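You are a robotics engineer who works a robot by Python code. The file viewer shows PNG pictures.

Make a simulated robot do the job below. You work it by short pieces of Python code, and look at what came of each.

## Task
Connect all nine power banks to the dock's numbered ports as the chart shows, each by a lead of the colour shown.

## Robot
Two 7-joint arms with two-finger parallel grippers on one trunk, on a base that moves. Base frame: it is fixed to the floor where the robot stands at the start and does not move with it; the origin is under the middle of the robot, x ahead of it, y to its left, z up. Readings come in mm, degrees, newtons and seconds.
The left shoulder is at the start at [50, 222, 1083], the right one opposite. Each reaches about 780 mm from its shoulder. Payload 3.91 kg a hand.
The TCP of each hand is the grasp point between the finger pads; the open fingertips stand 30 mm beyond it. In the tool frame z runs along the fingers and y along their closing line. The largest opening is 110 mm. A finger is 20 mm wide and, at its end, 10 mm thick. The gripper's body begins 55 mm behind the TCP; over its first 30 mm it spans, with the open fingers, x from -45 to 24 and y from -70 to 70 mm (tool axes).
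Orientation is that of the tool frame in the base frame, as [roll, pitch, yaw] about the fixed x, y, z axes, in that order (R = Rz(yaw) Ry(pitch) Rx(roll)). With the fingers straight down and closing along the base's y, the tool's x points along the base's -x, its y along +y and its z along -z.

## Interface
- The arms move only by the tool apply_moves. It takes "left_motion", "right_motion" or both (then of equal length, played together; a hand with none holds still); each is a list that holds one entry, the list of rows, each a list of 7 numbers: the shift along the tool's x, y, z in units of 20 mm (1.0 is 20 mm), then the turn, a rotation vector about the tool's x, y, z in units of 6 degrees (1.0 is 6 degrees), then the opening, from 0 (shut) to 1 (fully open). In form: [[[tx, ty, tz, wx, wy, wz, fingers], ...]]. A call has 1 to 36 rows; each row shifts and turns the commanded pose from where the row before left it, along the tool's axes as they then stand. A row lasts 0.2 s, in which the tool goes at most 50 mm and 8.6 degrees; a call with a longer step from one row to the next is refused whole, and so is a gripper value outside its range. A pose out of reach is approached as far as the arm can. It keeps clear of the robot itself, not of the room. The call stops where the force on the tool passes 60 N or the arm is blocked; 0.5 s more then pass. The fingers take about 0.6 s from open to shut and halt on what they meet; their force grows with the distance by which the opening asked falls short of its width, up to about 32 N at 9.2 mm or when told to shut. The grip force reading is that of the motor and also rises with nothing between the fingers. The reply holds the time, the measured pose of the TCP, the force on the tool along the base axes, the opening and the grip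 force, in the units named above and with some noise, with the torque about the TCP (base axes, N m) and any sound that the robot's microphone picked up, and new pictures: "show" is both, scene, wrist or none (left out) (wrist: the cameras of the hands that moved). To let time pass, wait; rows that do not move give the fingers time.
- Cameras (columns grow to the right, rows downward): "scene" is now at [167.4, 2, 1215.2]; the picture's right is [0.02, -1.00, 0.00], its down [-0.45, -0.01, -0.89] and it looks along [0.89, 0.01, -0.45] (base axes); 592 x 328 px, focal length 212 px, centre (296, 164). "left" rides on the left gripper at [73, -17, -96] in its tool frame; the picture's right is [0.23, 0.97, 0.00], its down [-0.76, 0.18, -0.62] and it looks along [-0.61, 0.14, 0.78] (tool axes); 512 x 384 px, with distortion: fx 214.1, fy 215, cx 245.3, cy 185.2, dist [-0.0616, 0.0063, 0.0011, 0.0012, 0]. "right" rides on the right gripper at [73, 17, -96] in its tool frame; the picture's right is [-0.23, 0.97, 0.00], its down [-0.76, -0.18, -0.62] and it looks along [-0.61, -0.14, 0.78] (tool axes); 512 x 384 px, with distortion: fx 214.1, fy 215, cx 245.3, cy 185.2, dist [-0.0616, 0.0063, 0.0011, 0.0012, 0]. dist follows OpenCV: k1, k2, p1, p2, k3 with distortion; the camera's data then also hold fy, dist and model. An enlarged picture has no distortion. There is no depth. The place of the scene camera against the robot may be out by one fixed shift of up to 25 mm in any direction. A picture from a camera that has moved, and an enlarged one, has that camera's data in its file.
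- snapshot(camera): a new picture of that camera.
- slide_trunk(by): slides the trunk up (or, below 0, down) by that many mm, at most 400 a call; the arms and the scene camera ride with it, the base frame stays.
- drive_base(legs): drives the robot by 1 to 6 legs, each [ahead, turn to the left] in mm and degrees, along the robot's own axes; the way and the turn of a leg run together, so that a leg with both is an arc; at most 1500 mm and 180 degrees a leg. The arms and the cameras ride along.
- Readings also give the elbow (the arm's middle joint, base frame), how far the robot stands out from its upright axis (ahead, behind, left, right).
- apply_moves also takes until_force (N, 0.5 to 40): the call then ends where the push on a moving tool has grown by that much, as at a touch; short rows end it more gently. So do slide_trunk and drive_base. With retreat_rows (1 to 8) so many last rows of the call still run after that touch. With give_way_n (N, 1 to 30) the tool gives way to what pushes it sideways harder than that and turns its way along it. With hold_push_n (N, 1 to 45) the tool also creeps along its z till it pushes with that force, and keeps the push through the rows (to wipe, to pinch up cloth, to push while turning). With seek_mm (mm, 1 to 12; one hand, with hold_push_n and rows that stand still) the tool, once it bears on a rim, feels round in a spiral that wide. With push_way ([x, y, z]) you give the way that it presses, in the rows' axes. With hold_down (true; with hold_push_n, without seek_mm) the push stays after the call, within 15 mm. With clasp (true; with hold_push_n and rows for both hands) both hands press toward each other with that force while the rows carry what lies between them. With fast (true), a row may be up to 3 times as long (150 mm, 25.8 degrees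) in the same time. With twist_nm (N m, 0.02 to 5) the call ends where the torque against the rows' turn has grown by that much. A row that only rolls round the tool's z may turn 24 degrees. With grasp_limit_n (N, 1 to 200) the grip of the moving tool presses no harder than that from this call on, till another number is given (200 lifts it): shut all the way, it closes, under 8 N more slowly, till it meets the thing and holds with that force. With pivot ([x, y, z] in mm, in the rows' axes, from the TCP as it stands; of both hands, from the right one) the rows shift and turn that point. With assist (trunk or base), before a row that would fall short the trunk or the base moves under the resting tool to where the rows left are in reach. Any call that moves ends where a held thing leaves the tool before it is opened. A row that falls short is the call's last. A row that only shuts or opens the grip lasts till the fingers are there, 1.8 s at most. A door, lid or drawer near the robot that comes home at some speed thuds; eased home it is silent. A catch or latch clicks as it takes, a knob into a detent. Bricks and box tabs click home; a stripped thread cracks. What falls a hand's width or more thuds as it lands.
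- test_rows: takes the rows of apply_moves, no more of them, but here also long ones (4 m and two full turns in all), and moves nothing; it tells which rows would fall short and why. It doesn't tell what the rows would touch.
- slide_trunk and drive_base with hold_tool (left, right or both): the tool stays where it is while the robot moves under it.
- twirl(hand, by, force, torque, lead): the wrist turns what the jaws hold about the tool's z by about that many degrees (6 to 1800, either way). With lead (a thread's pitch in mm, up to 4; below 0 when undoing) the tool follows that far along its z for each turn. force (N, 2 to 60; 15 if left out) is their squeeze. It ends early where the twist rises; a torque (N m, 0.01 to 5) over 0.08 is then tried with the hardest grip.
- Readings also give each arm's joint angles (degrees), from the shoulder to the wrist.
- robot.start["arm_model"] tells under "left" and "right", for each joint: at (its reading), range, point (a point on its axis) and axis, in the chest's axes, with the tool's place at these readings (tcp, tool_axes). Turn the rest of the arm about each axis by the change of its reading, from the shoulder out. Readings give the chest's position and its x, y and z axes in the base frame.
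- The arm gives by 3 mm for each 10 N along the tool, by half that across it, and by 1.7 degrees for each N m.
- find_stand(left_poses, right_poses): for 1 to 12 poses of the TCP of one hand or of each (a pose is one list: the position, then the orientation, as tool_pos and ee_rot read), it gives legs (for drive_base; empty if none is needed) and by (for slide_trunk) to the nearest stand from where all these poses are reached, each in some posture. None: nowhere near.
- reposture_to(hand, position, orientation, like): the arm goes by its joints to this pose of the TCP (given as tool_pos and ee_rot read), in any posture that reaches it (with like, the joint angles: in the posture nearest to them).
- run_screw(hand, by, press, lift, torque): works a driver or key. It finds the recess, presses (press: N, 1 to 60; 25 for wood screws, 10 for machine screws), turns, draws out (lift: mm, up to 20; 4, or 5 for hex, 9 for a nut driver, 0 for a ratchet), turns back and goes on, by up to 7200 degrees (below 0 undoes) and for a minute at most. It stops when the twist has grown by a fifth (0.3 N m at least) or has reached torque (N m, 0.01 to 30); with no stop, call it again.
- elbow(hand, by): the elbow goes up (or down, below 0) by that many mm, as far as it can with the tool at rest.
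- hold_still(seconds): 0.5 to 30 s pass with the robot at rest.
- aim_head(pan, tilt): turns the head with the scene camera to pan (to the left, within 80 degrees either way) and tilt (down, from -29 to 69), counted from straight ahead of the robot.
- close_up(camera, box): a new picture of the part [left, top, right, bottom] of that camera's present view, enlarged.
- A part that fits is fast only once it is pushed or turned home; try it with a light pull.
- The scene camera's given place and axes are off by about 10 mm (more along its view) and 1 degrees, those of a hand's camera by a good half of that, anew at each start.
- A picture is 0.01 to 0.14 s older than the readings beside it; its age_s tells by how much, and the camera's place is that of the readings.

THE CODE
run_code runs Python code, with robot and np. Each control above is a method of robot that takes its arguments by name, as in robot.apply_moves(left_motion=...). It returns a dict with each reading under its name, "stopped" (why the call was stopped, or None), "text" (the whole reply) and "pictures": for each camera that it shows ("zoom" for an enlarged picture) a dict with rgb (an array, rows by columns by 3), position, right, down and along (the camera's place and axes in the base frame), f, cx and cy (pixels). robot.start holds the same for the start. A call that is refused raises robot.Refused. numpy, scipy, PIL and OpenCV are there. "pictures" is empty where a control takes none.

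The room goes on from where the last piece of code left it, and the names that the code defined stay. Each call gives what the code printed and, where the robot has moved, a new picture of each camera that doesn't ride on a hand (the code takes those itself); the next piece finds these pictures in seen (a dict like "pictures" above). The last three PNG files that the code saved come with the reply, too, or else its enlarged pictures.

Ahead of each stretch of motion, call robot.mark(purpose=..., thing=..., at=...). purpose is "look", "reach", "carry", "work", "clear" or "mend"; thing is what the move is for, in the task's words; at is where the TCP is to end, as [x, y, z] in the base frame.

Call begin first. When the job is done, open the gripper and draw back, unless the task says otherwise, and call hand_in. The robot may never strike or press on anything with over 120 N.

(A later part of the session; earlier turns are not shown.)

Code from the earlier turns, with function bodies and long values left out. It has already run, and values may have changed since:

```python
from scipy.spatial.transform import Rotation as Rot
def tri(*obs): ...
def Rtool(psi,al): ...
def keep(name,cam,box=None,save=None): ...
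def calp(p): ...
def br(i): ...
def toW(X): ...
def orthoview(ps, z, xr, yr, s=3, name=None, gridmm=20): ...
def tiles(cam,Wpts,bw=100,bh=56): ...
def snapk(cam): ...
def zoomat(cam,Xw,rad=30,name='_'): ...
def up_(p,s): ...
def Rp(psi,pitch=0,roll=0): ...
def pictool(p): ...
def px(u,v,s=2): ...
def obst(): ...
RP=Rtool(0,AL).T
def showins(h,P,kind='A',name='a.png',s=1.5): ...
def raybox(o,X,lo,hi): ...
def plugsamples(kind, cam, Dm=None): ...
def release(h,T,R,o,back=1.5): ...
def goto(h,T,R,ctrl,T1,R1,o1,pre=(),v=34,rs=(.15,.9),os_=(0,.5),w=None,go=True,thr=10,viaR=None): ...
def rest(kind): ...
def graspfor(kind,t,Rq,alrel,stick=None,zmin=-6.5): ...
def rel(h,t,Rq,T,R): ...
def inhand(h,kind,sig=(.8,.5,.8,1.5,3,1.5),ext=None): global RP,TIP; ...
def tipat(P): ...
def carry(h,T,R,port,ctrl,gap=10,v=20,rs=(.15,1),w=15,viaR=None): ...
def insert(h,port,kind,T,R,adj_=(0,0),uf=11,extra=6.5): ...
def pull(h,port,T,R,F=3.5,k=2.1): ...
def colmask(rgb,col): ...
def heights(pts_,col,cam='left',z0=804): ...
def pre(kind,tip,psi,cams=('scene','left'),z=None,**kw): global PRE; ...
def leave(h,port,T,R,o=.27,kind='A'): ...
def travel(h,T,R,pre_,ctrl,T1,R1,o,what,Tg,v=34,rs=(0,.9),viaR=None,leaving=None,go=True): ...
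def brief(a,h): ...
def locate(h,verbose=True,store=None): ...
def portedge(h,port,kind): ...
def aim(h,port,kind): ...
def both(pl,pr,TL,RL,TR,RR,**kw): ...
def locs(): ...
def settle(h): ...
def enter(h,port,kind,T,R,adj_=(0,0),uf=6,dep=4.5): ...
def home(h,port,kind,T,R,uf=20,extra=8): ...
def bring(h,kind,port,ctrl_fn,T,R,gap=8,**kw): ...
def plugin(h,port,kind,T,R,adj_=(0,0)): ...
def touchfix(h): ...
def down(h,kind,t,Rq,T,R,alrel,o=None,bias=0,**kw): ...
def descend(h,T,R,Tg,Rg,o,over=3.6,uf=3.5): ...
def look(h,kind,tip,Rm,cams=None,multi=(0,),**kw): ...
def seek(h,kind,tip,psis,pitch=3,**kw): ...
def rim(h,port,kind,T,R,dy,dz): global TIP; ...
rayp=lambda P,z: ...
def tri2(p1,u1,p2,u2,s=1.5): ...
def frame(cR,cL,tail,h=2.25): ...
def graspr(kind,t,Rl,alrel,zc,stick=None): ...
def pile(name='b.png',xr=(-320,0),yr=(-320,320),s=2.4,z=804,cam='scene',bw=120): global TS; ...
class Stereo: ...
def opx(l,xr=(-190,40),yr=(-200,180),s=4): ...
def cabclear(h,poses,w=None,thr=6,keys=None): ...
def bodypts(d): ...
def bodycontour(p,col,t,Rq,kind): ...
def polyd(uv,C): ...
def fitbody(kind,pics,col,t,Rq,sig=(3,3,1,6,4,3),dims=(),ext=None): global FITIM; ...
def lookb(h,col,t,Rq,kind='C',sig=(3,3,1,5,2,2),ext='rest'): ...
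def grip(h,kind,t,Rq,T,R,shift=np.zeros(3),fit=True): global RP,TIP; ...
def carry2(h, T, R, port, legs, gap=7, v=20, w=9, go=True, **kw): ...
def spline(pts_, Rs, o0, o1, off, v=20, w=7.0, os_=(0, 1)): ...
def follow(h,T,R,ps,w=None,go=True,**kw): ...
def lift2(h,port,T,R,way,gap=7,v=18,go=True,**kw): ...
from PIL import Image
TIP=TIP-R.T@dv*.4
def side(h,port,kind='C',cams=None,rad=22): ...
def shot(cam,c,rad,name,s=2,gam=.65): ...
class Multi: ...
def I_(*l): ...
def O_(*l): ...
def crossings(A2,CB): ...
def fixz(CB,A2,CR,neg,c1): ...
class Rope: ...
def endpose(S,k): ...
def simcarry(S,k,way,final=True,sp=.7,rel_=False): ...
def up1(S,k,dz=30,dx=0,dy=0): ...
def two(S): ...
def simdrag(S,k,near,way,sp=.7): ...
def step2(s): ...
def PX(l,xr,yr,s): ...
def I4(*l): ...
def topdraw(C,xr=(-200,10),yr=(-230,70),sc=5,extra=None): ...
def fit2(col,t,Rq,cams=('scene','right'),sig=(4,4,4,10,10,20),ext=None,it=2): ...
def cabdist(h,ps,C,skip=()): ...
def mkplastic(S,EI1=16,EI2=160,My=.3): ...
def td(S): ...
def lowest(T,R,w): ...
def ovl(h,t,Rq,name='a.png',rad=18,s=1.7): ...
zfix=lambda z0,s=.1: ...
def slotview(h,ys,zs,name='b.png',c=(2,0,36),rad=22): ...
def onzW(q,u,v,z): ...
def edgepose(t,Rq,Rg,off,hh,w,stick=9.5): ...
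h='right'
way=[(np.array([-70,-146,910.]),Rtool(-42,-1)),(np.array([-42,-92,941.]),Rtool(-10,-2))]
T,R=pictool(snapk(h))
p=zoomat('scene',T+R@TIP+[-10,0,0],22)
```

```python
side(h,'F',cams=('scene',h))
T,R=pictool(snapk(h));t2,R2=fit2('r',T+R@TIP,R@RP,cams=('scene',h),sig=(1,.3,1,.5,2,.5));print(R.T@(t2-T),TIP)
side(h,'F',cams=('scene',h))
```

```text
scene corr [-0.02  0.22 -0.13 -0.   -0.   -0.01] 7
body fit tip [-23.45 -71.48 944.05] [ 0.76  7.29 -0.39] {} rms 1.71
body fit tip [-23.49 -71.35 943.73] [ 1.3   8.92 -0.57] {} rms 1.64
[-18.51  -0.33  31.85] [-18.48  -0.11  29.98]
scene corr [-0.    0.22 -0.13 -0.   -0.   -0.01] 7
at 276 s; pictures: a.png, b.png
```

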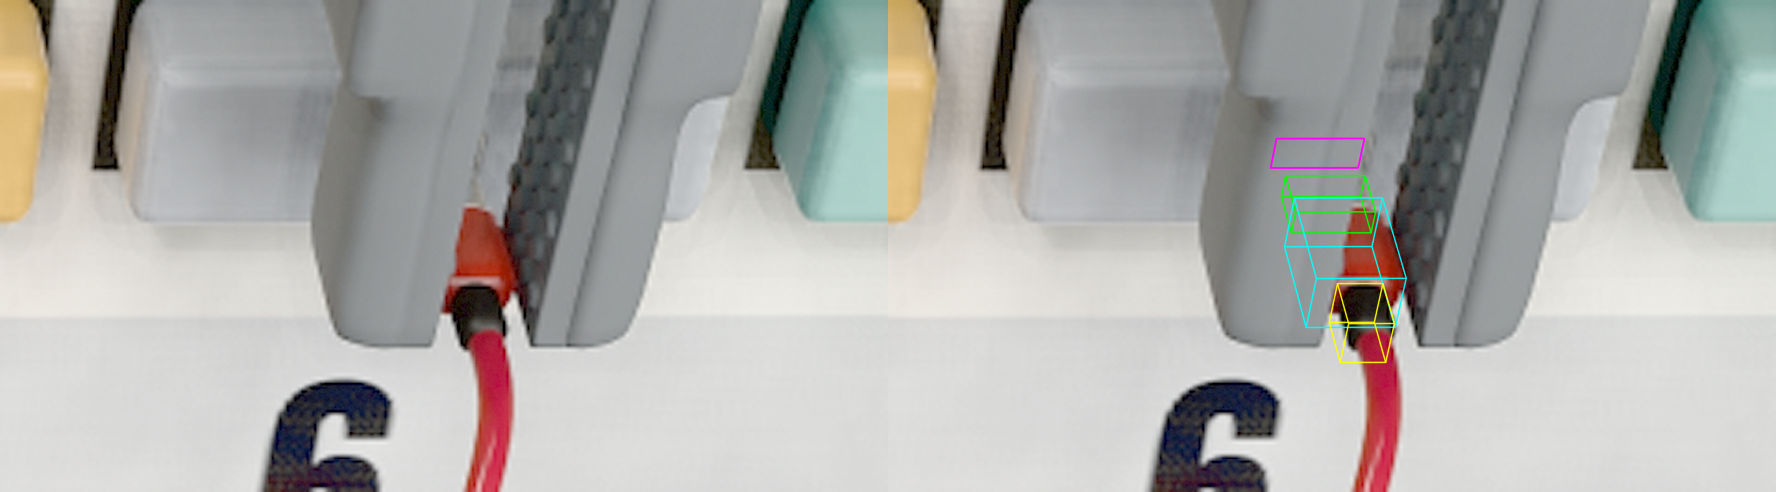

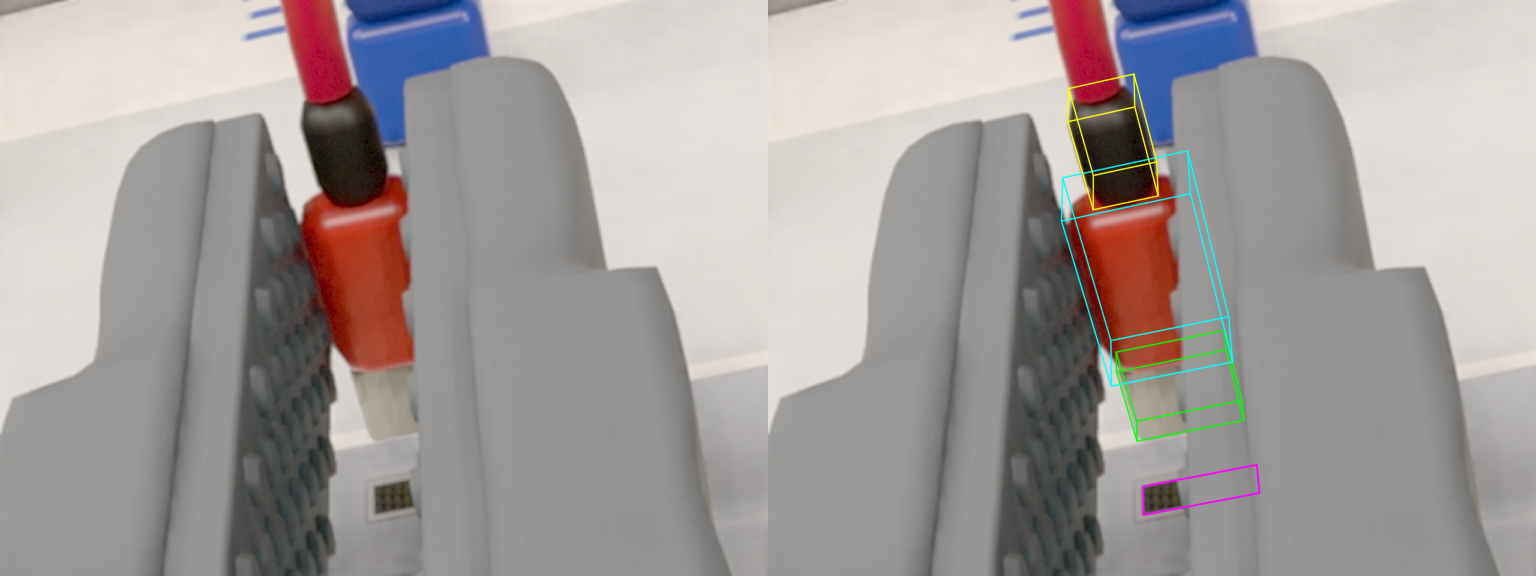

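```python
TIP=np.array([-18.55,-.1,30.1]);RP=Rot.from_euler('y',1.6,degrees=True).as_matrix()@np.eye(3) if False else RP@Rp(0,1.6,0)
T,R=pictool(snapk(h));print(Rot.from_matrix(R@RP).as_euler('ZYX',degrees=True))
T,R,d=enter(h,'F','C',T,R,adj_=(0,0),uf=5,dep=3.5)
side(h,'F',cams=(h,))
```

```text
[-0.18  1.16 -0.18]
right t=277.8 TCP [-34.7 -72.5 973. ] psi 0.1 al 2.8 roll 0.0 F [-0.4  0.6  0.4] grip 8.3 32.0 q [94, 15, -96, 60, -86, 85, -135] | stopped in row 4 (right hand): the force on the tool changed by as muc
tip [ 1.16 -0.32  0.04]
at 278 s; pictures: scene, b.png, a.png
```

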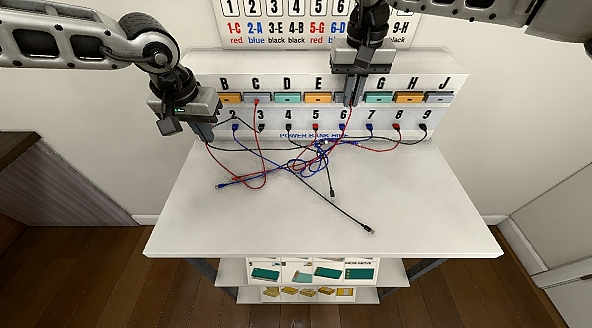

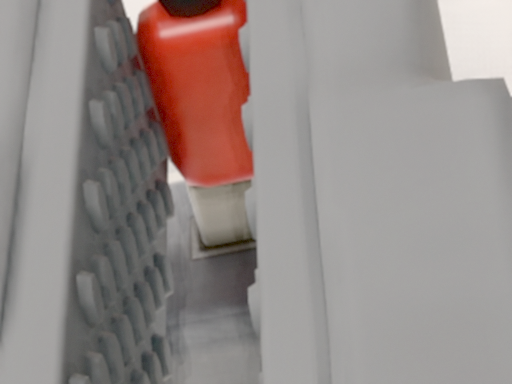

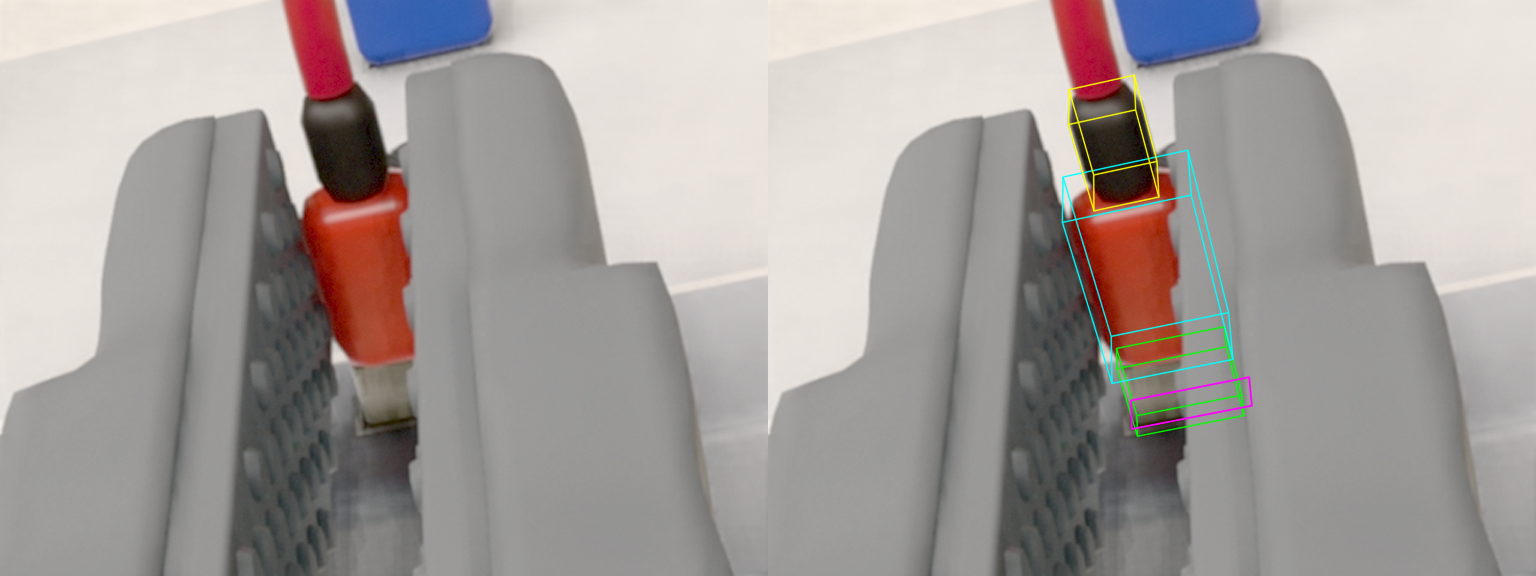

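```python
T,R,sn=home(h,'F','C',T,R,uf=13,extra=4);print(sn)
```

```text
right t=279.0 TCP [-28.7 -70.9 974. ] psi 0.1 al 2.1 roll -0.1 F [-10.4  -1.2   1. ] grip 8.3 31.8 q [94, 14, -96, 56, -85, 86, -138] | 
    ['heard: snap']
tip [ 6.87  0.29 -0.01] torque [-0.07  0.24 -0.01]
True
at 279 s; pictures: scene, a.png
```

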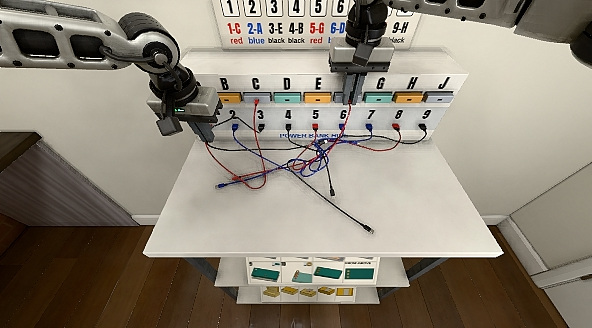

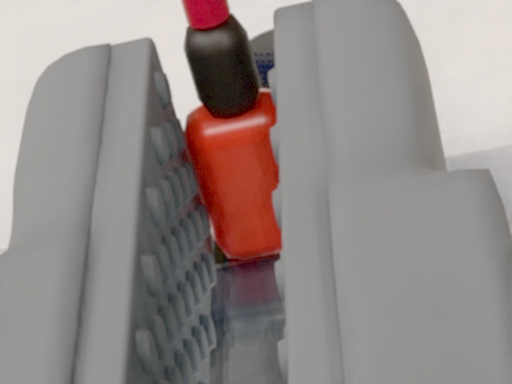

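```python
T,R=pull(h,'F',T,R,F=2.5,k=2.0)
locs();pile('a.png',xr=(-320,0),yr=(-320,320),s=2.2)
shot('scene',[-85,-20,835],75,'b.png',s=2.4)
shot('right',[-85,-20,835],90,'c.png',s=2.4)
```

```text
right t=280.0 TCP [-29.3 -71.1 973.7] psi 0.2 al 3.2 roll 0.1 F [3.8 2.  0.8] grip 8.3 31.9 q [94, 15, -96, 59, -86, 85, -136] | 
moved [-0.59 -0.2  -0.33] tip [6.86 0.26 0.05]
scene corr [-0.09  0.09 -0.04 -0.    0.01 -0.01] 7
at 280 s; pictures: scene, a.png, b.png, c.png
```

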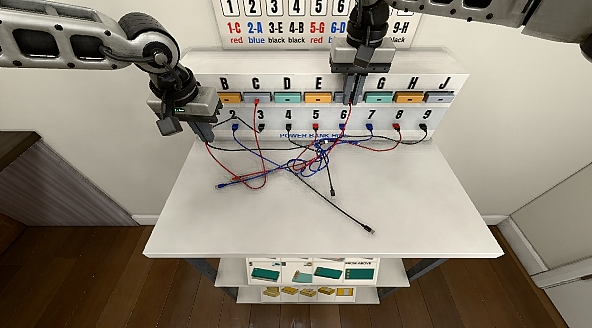

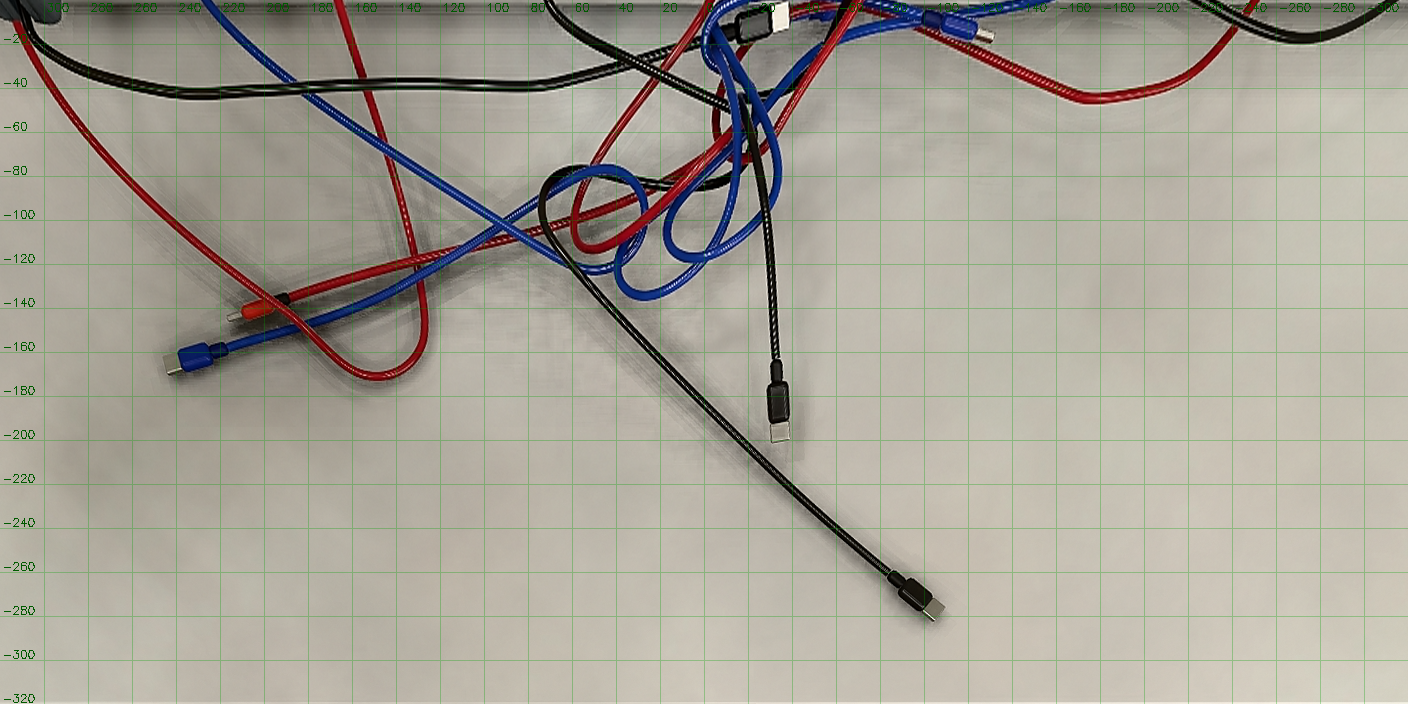

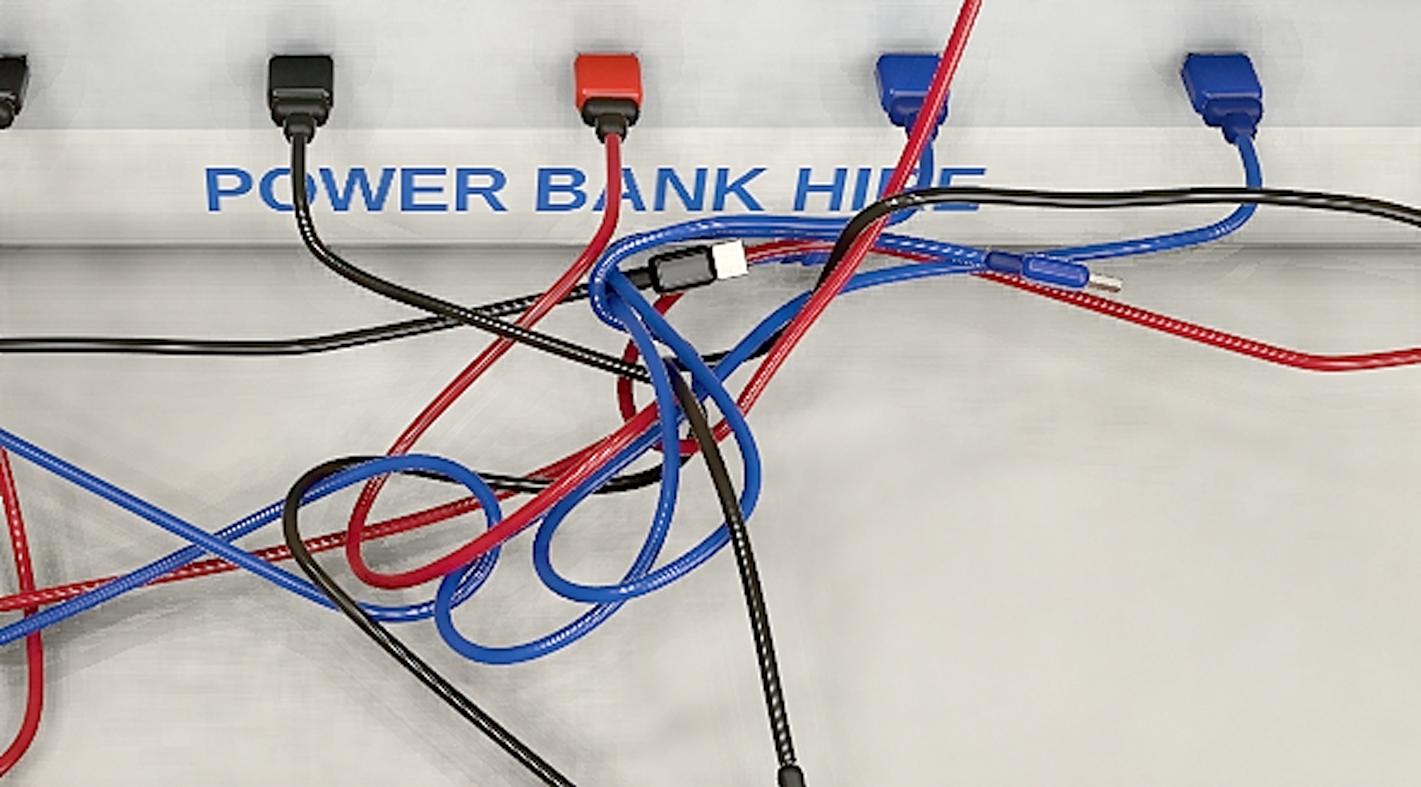

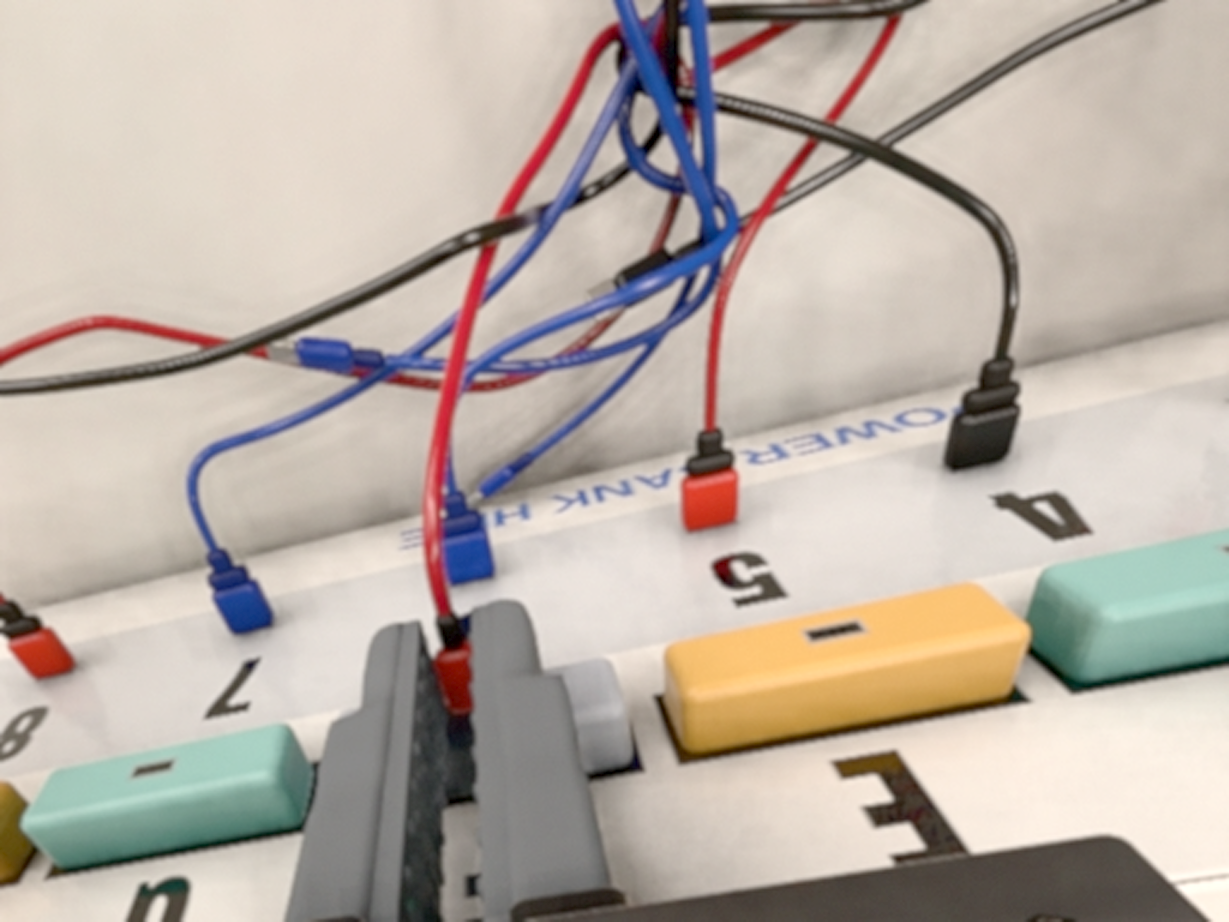

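```python
KN=np.array([-100,-15,840.])
pS=shot('scene',KN,32,'a.png',s=2.4);locate('left');pL=shot('left',KN,50,'b.png',s=2.4);pR=shot('right',KN+[10,0,0],45,'c.png',s=2.4)
```

```text
locate left ['D'] corr [-0.01  0.07 -0.03 -0.   -0.   -0.  ] res 0.0 TCP [-102.26  250.46  924.28]
at 280 s; pictures: a.png, b.png, c.png
```

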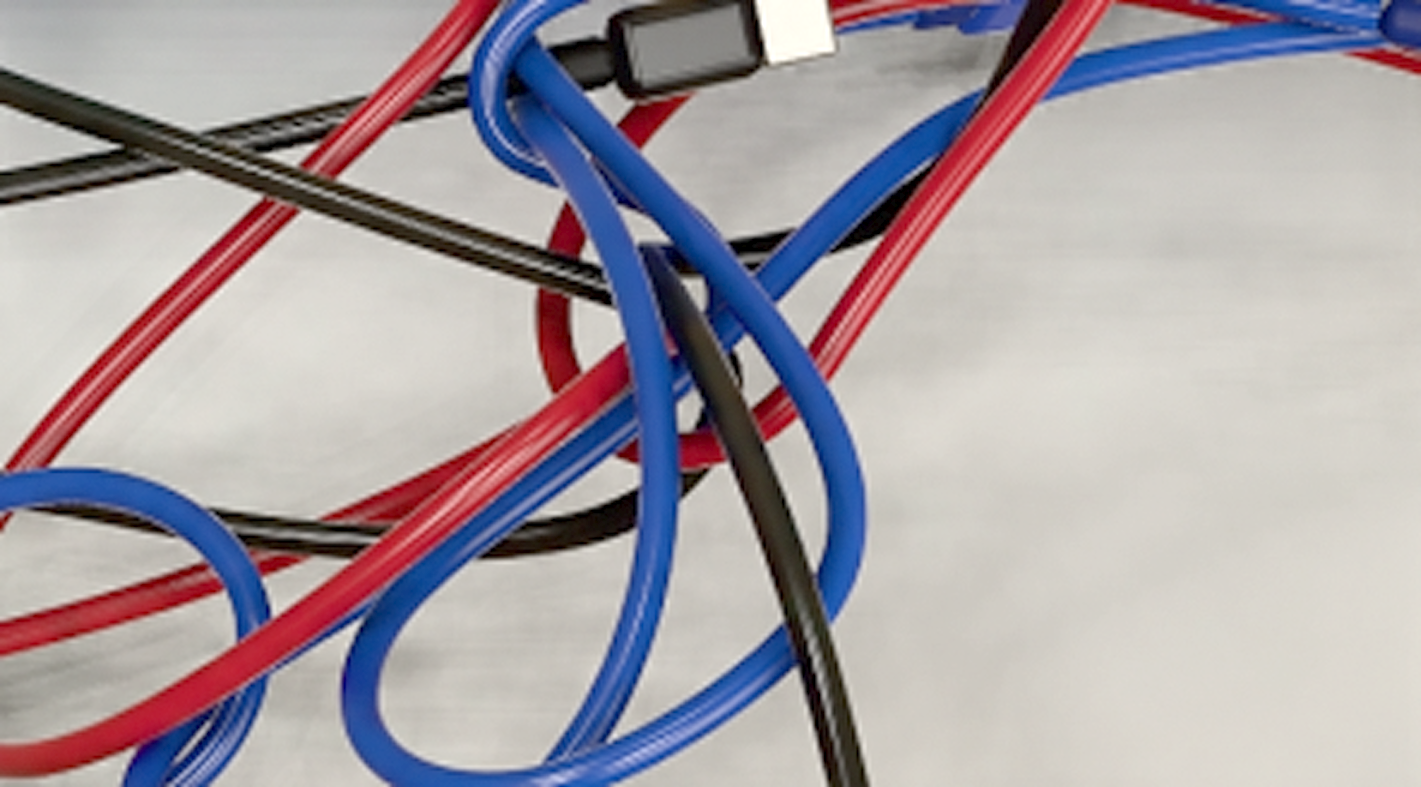

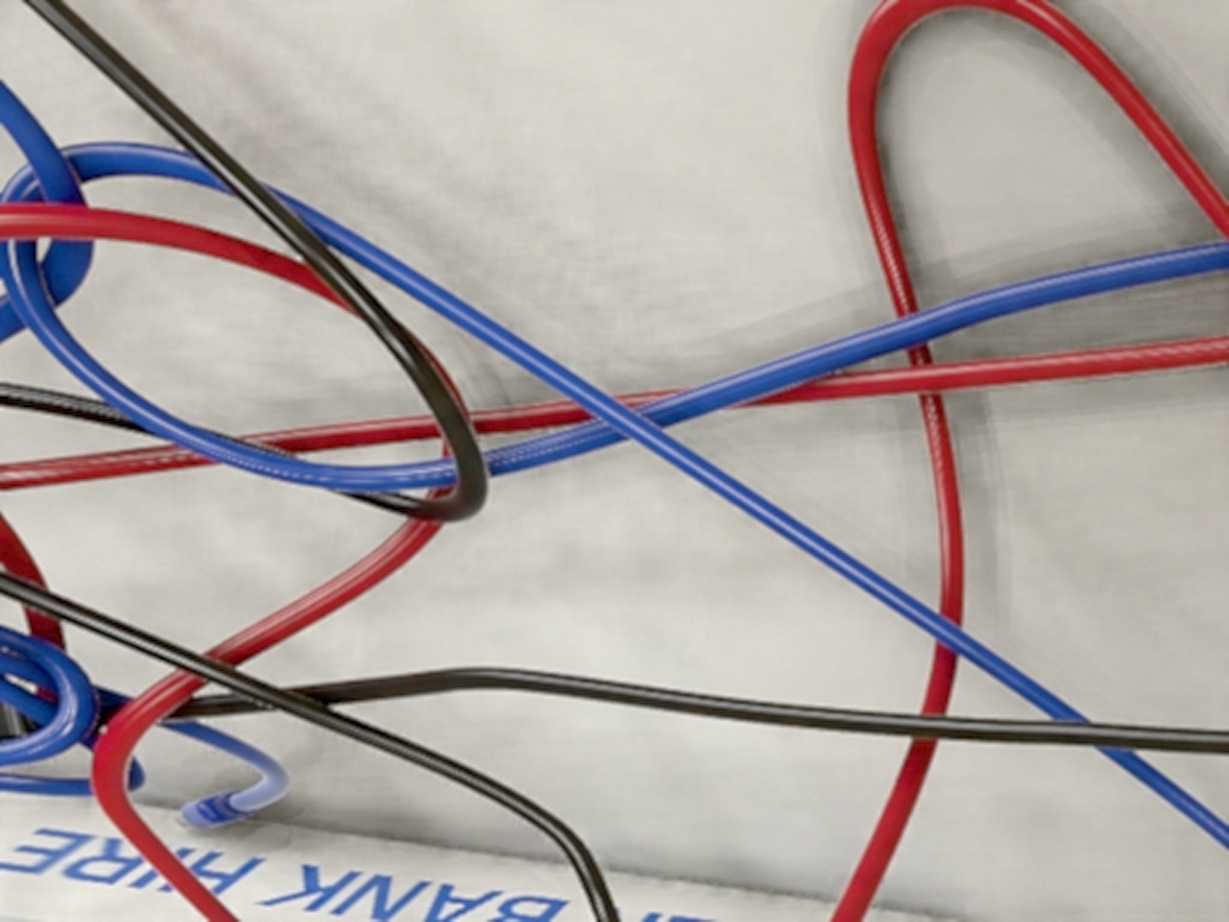

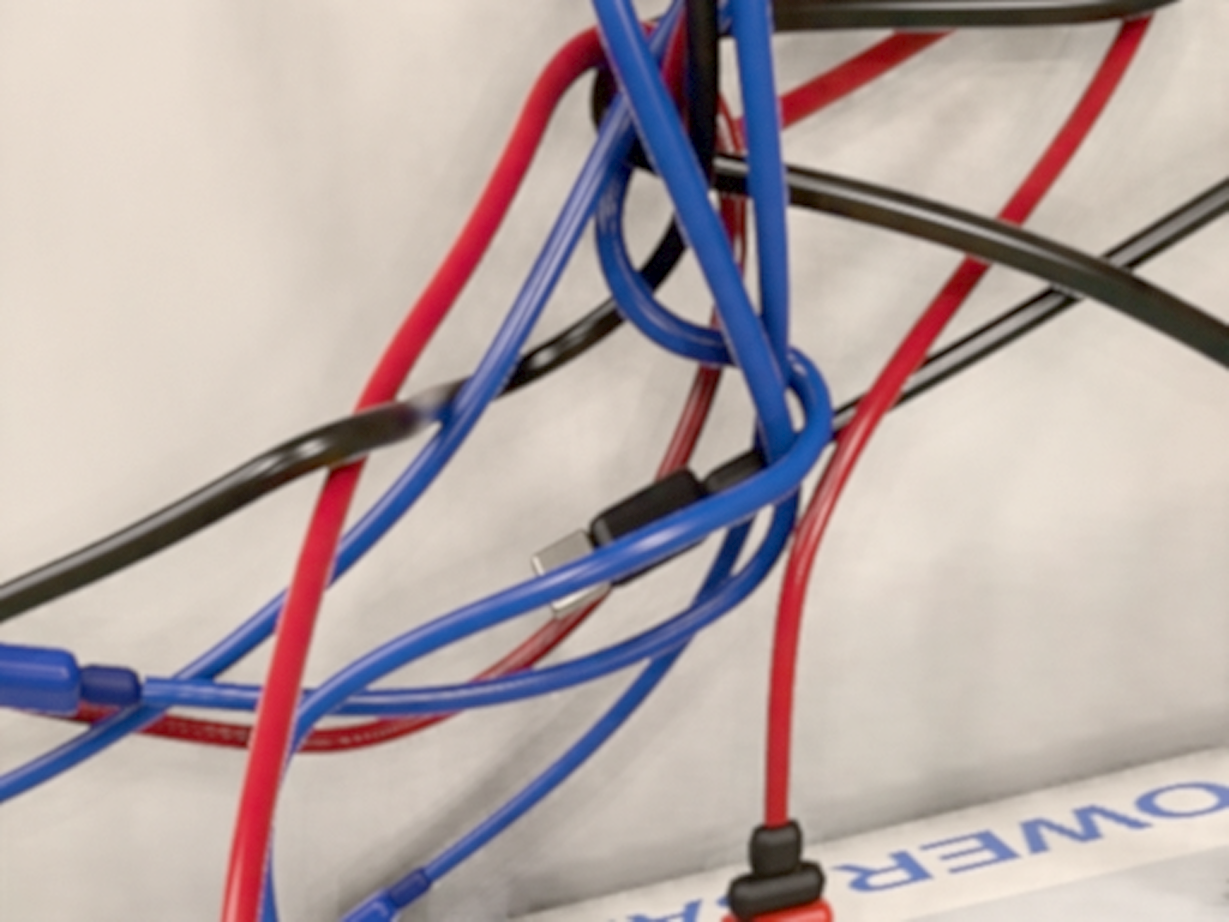

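```python
q1=calp(shot('scene',[-85,-20,835],75,'b.png',s=2.4));q2=calp(shot('right',[-85,-20,835],90,'c.png',s=2.4))
def T3(u1,u2,qa=None,qb=None,s=2.4):
    X,e=tri((qa or q1,*px(*u1,s)),(qb or q2,*px(*u2,s)));return toW(X),np.round(e,1)
print('B3 tip',T3((1121,286),(270,354)),'rel end',T3((987,260),(383,361)))
print('K1 tip',T3((746,258),(593,297)),'body rear',T3((650,276),(668,258)))
print('K2a on R3',T3((900,203),(490,235)))
```

```text
B3 tip (array([ -71.12, -109.22,  854.58]), array([0.1, 0.1])) rel end (array([-62.66, -81.39, 854.53]), array([0., 0.]))
K1 tip (array([-64.36, -27.42, 856.85]), array([0.2, 0.2])) body rear (array([-66.85,  -7.38, 853.13]), array([0.9, 0.9]))
K2a on R3 (array([-86.51, -51.63, 892.61]), array([1.3, 1.3]))
at 280 s; pictures: b.png, c.png
```

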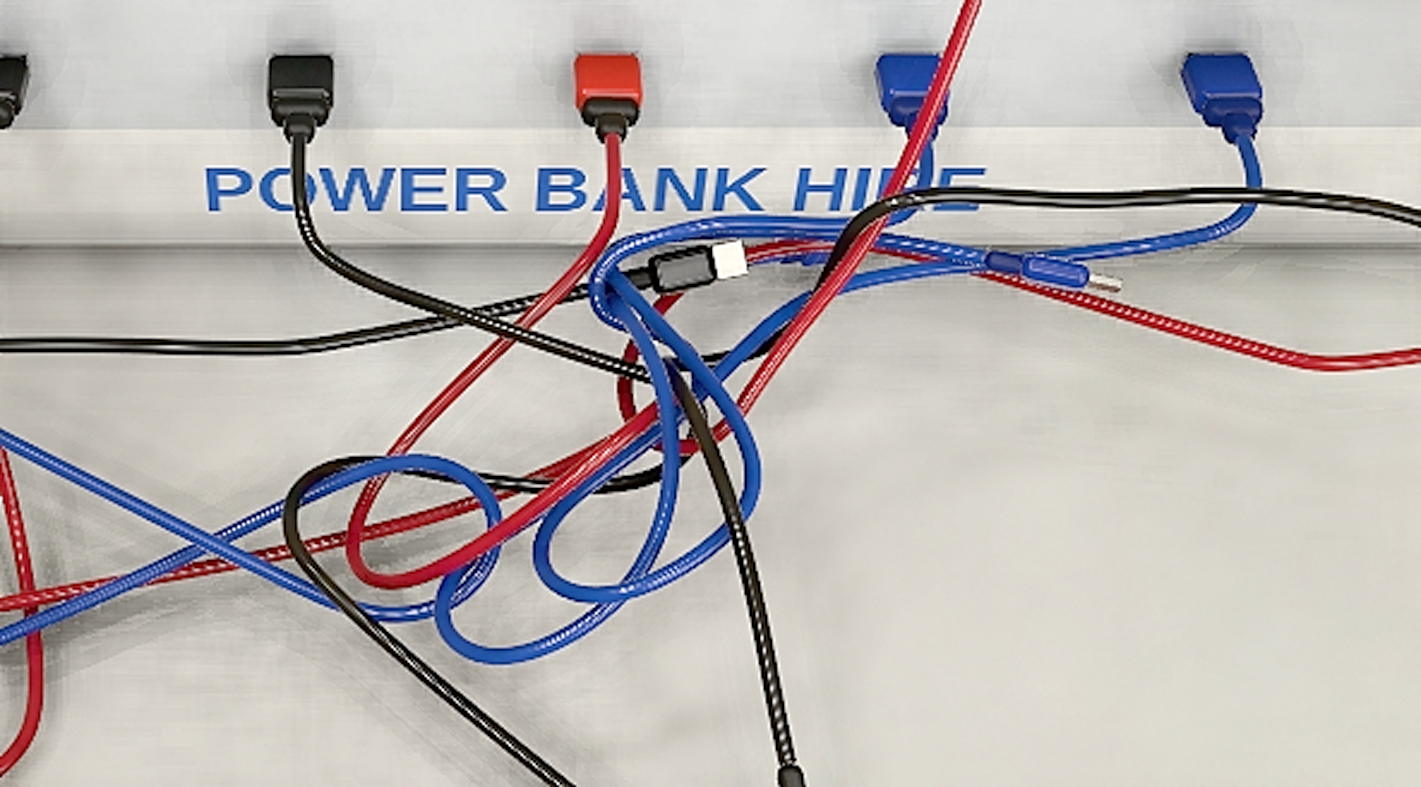

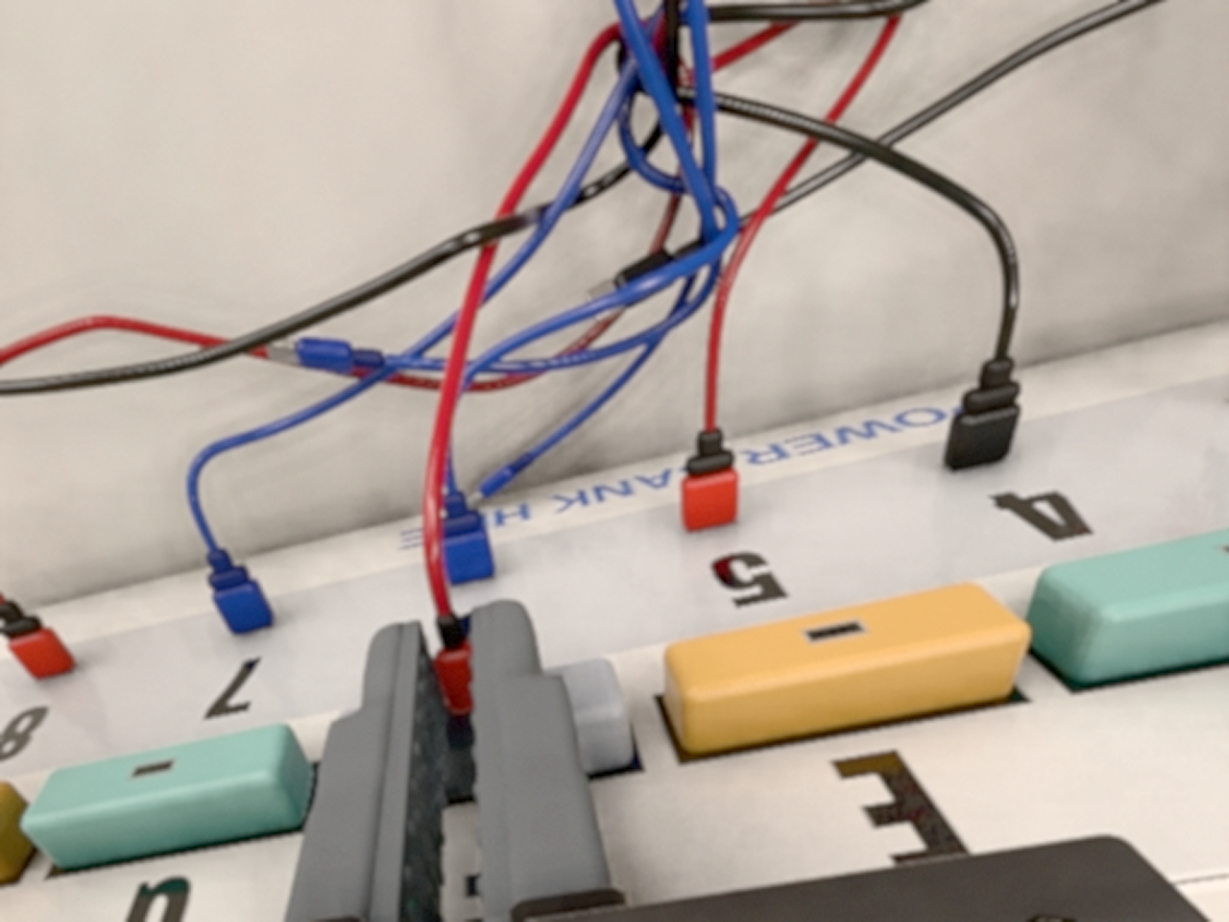

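```python
TA=tiles('scene',[[60,-340,800],[60,320,800],[-300,-340,800],[-300,320,800]],120,66)
TB=[keep('_','right',[u,v,u+170,v+128]) for u in(0,114,228,342) for v in(0,100)]
TC=[keep('_','left',[u,v,u+170,v+128]) for u in(0,114,228,342) for v in(0,100)]
M=Multi(TA,[TB,TC])
im=orthoview(TA,804,(-170,70),(-330,110),3.4,'a.png')
tB,RB=fit2('b',np.array([-71.1,-109.2,854.6]),Rp(-107,0,-35),cams=('scene','right'),sig=(2,2,2,5,5,30),it=3)
Image.open('a.png').save('b.png');orthoview(TA,804,(-170,70),(-330,110),3.4,'c.png');
```

```text
body fit tip [ -71.78 -108.66  856.96] [-111.62   -0.96   -7.96] {} rms 3.67
body fit tip [ -71.83 -108.68  856.97] [-111.7    -0.87   -7.96] {} rms 3.60
body fit tip [ -71.83 -108.69  856.97] [-111.69   -0.89   -7.97] {} rms 3.65
at 280 s; pictures: a.png, b.png, c.png
```

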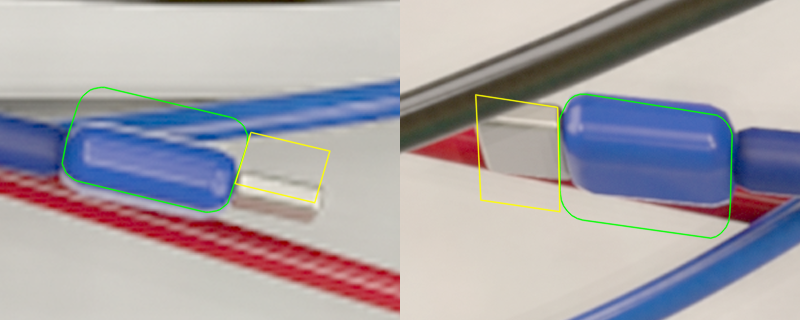

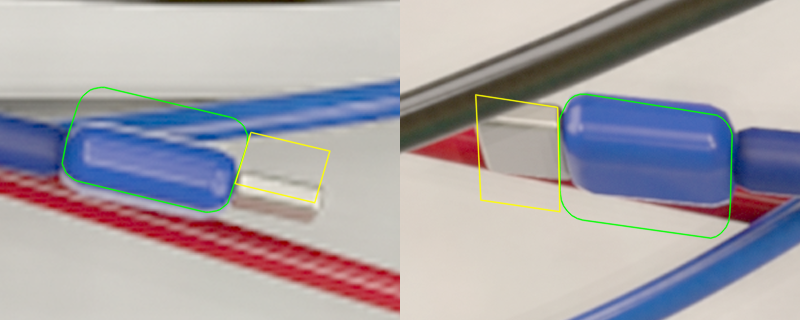

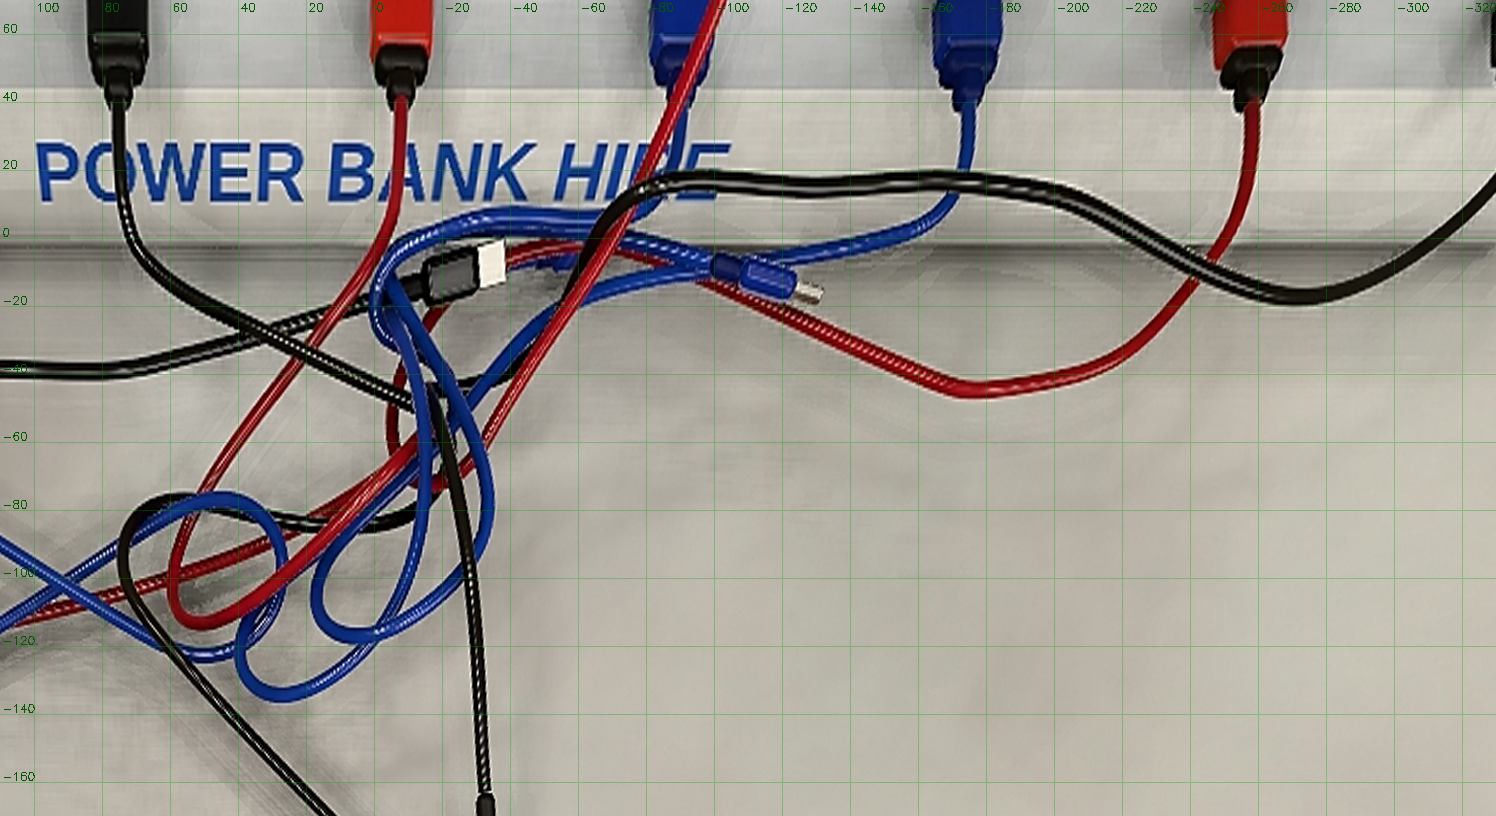

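```python
J=lambda *l:PX(l,(-170,70),(-330,110),3.4)
TR={'K2':(J(1496,182,1430,250,1370,285,1310,297,1250,288,1180,255,1120,222,1060,195,990,183,920,181,820,188,720,182,670,183,630,198,595,235,570,290,530,345,490,383,440,388),'k'),
'R3':(J(717,0,680,90,640,180,600,250,550,330,500,415,470,468,440,487),'r'),
'R2':(J(1252,110,1250,180,1225,245,1180,305,1120,360,1050,382,975,392,900,365,800,322,700,282,620,255,570,247,520,257,470,285,430,320,398,385,392,440),'r'),
'B1':(J(967,110,965,170,940,215,900,238,820,253,740,266,660,280,590,295,540,330,490,385,460,420),'b'),
'B3':(J(488,490,470,415,430,345,395,290,400,265,440,238,500,228,580,232,650,243,715,262,770,278,820,295),'b'),
'B2':(J(682,115,680,170,640,210,580,215,500,214,440,228,395,260,376,305,390,345),'b')}
Z0={'R2':(857,None),'B1':(857,None),'B2':(857,None),'B3':(None,854.6)}
C4={k:M.trace(P_,c,*Z0.get(k,(None,None)))[0] for k,(P_,c) in TR.items()}
Image.fromarray(topdraw(C4,xr=(-150,10),yr=(-300,30),sc=4.4)).save('a.png')
for k in C4: print(k,[tuple(int(round(x)) for x in p) for p in C4[k][::5]])
```

```text
K2 [(-45, -281, 858), (-53, -273, 856), (-61, -264, 856), (-70, -251, 857), (-78, -235, 862), (-84, -218, 867), (-86, -202, 872), (-85, -187, 877), (-84, -173, 882), (-83, -160, 885), (-81, -147, 888), (-81, -135, 888), (-79, -123, 888), (-78, -111, 887), (-79, -99, 886), (-81, -87, 888), (-83, -74, 890), (-85, -61, 893), (-86, -50, 890), (-86, -43, 883), (-98, -38, 884), (-110, -31, 886), (-120, -23, 886), (-126, -14, 886)]
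R3 [(-67, -62, 912), (-73, -59, 908), (-77, -56, 902), (-79, -54, 895), (-84, -50, 889), (-89, -46, 885), (-92, -41, 877), (-95, -36, 870), (-98, -31, 862), (-106, -25, 858), (-118, -19, 858)]
R2 [(-25, -219, 857), (-36, -221, 855), (-49, -218, 855), (-60, -212, 854), (-69, -205, 852), (-77, -197, 850), (-84, -187, 850), (-87, -174, 849), (-87, -162, 847), (-86, -149, 846), (-81, -136, 846), (-76, -124, 846), (-68, -112, 844), (-62, -100, 844), (-57, -87, 844), (-52, -74, 844), (-49, -61, 844), (-47, -47, 844), (-51, -33, 845), (-55, -22, 843), (-68, -11, 847), (-77, -4, 845), (-90, 0, 844)]
B1 [(-26, -146, 857), (-37, -146, 856), (-49, -141, 855), (-53, -132, 852), (-52, -120, 849), (-53, -107, 848), (-56, -93, 848), (-60, -79, 850), (-65, -65, 852), (-71, -51, 856), (-78, -39, 855), (-84, -31, 852), (-93, -22, 851)]
B3 [(-117, -24, 850), (-104, -21, 850), (-92, -17, 852), (-83, -9, 853), (-76, 0, 857), (-66, -2, 860), (-65, -13, 863), (-63, -26, 863), (-61, -40, 861), (-57, -54, 856), (-59, -68, 855), (-62, -81, 855), (-67, -93, 856), (-70, -106, 855)]
B2 [(-27, -73, 857), (-40, -72, 857), (-53, -63, 859), (-55, -50, 859), (-52, -37, 857), (-51, -24, 856), (-52, -11, 854), (-58, 0, 851), (-67, 5, 848)]
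at 280 s; pictures: a.png
```

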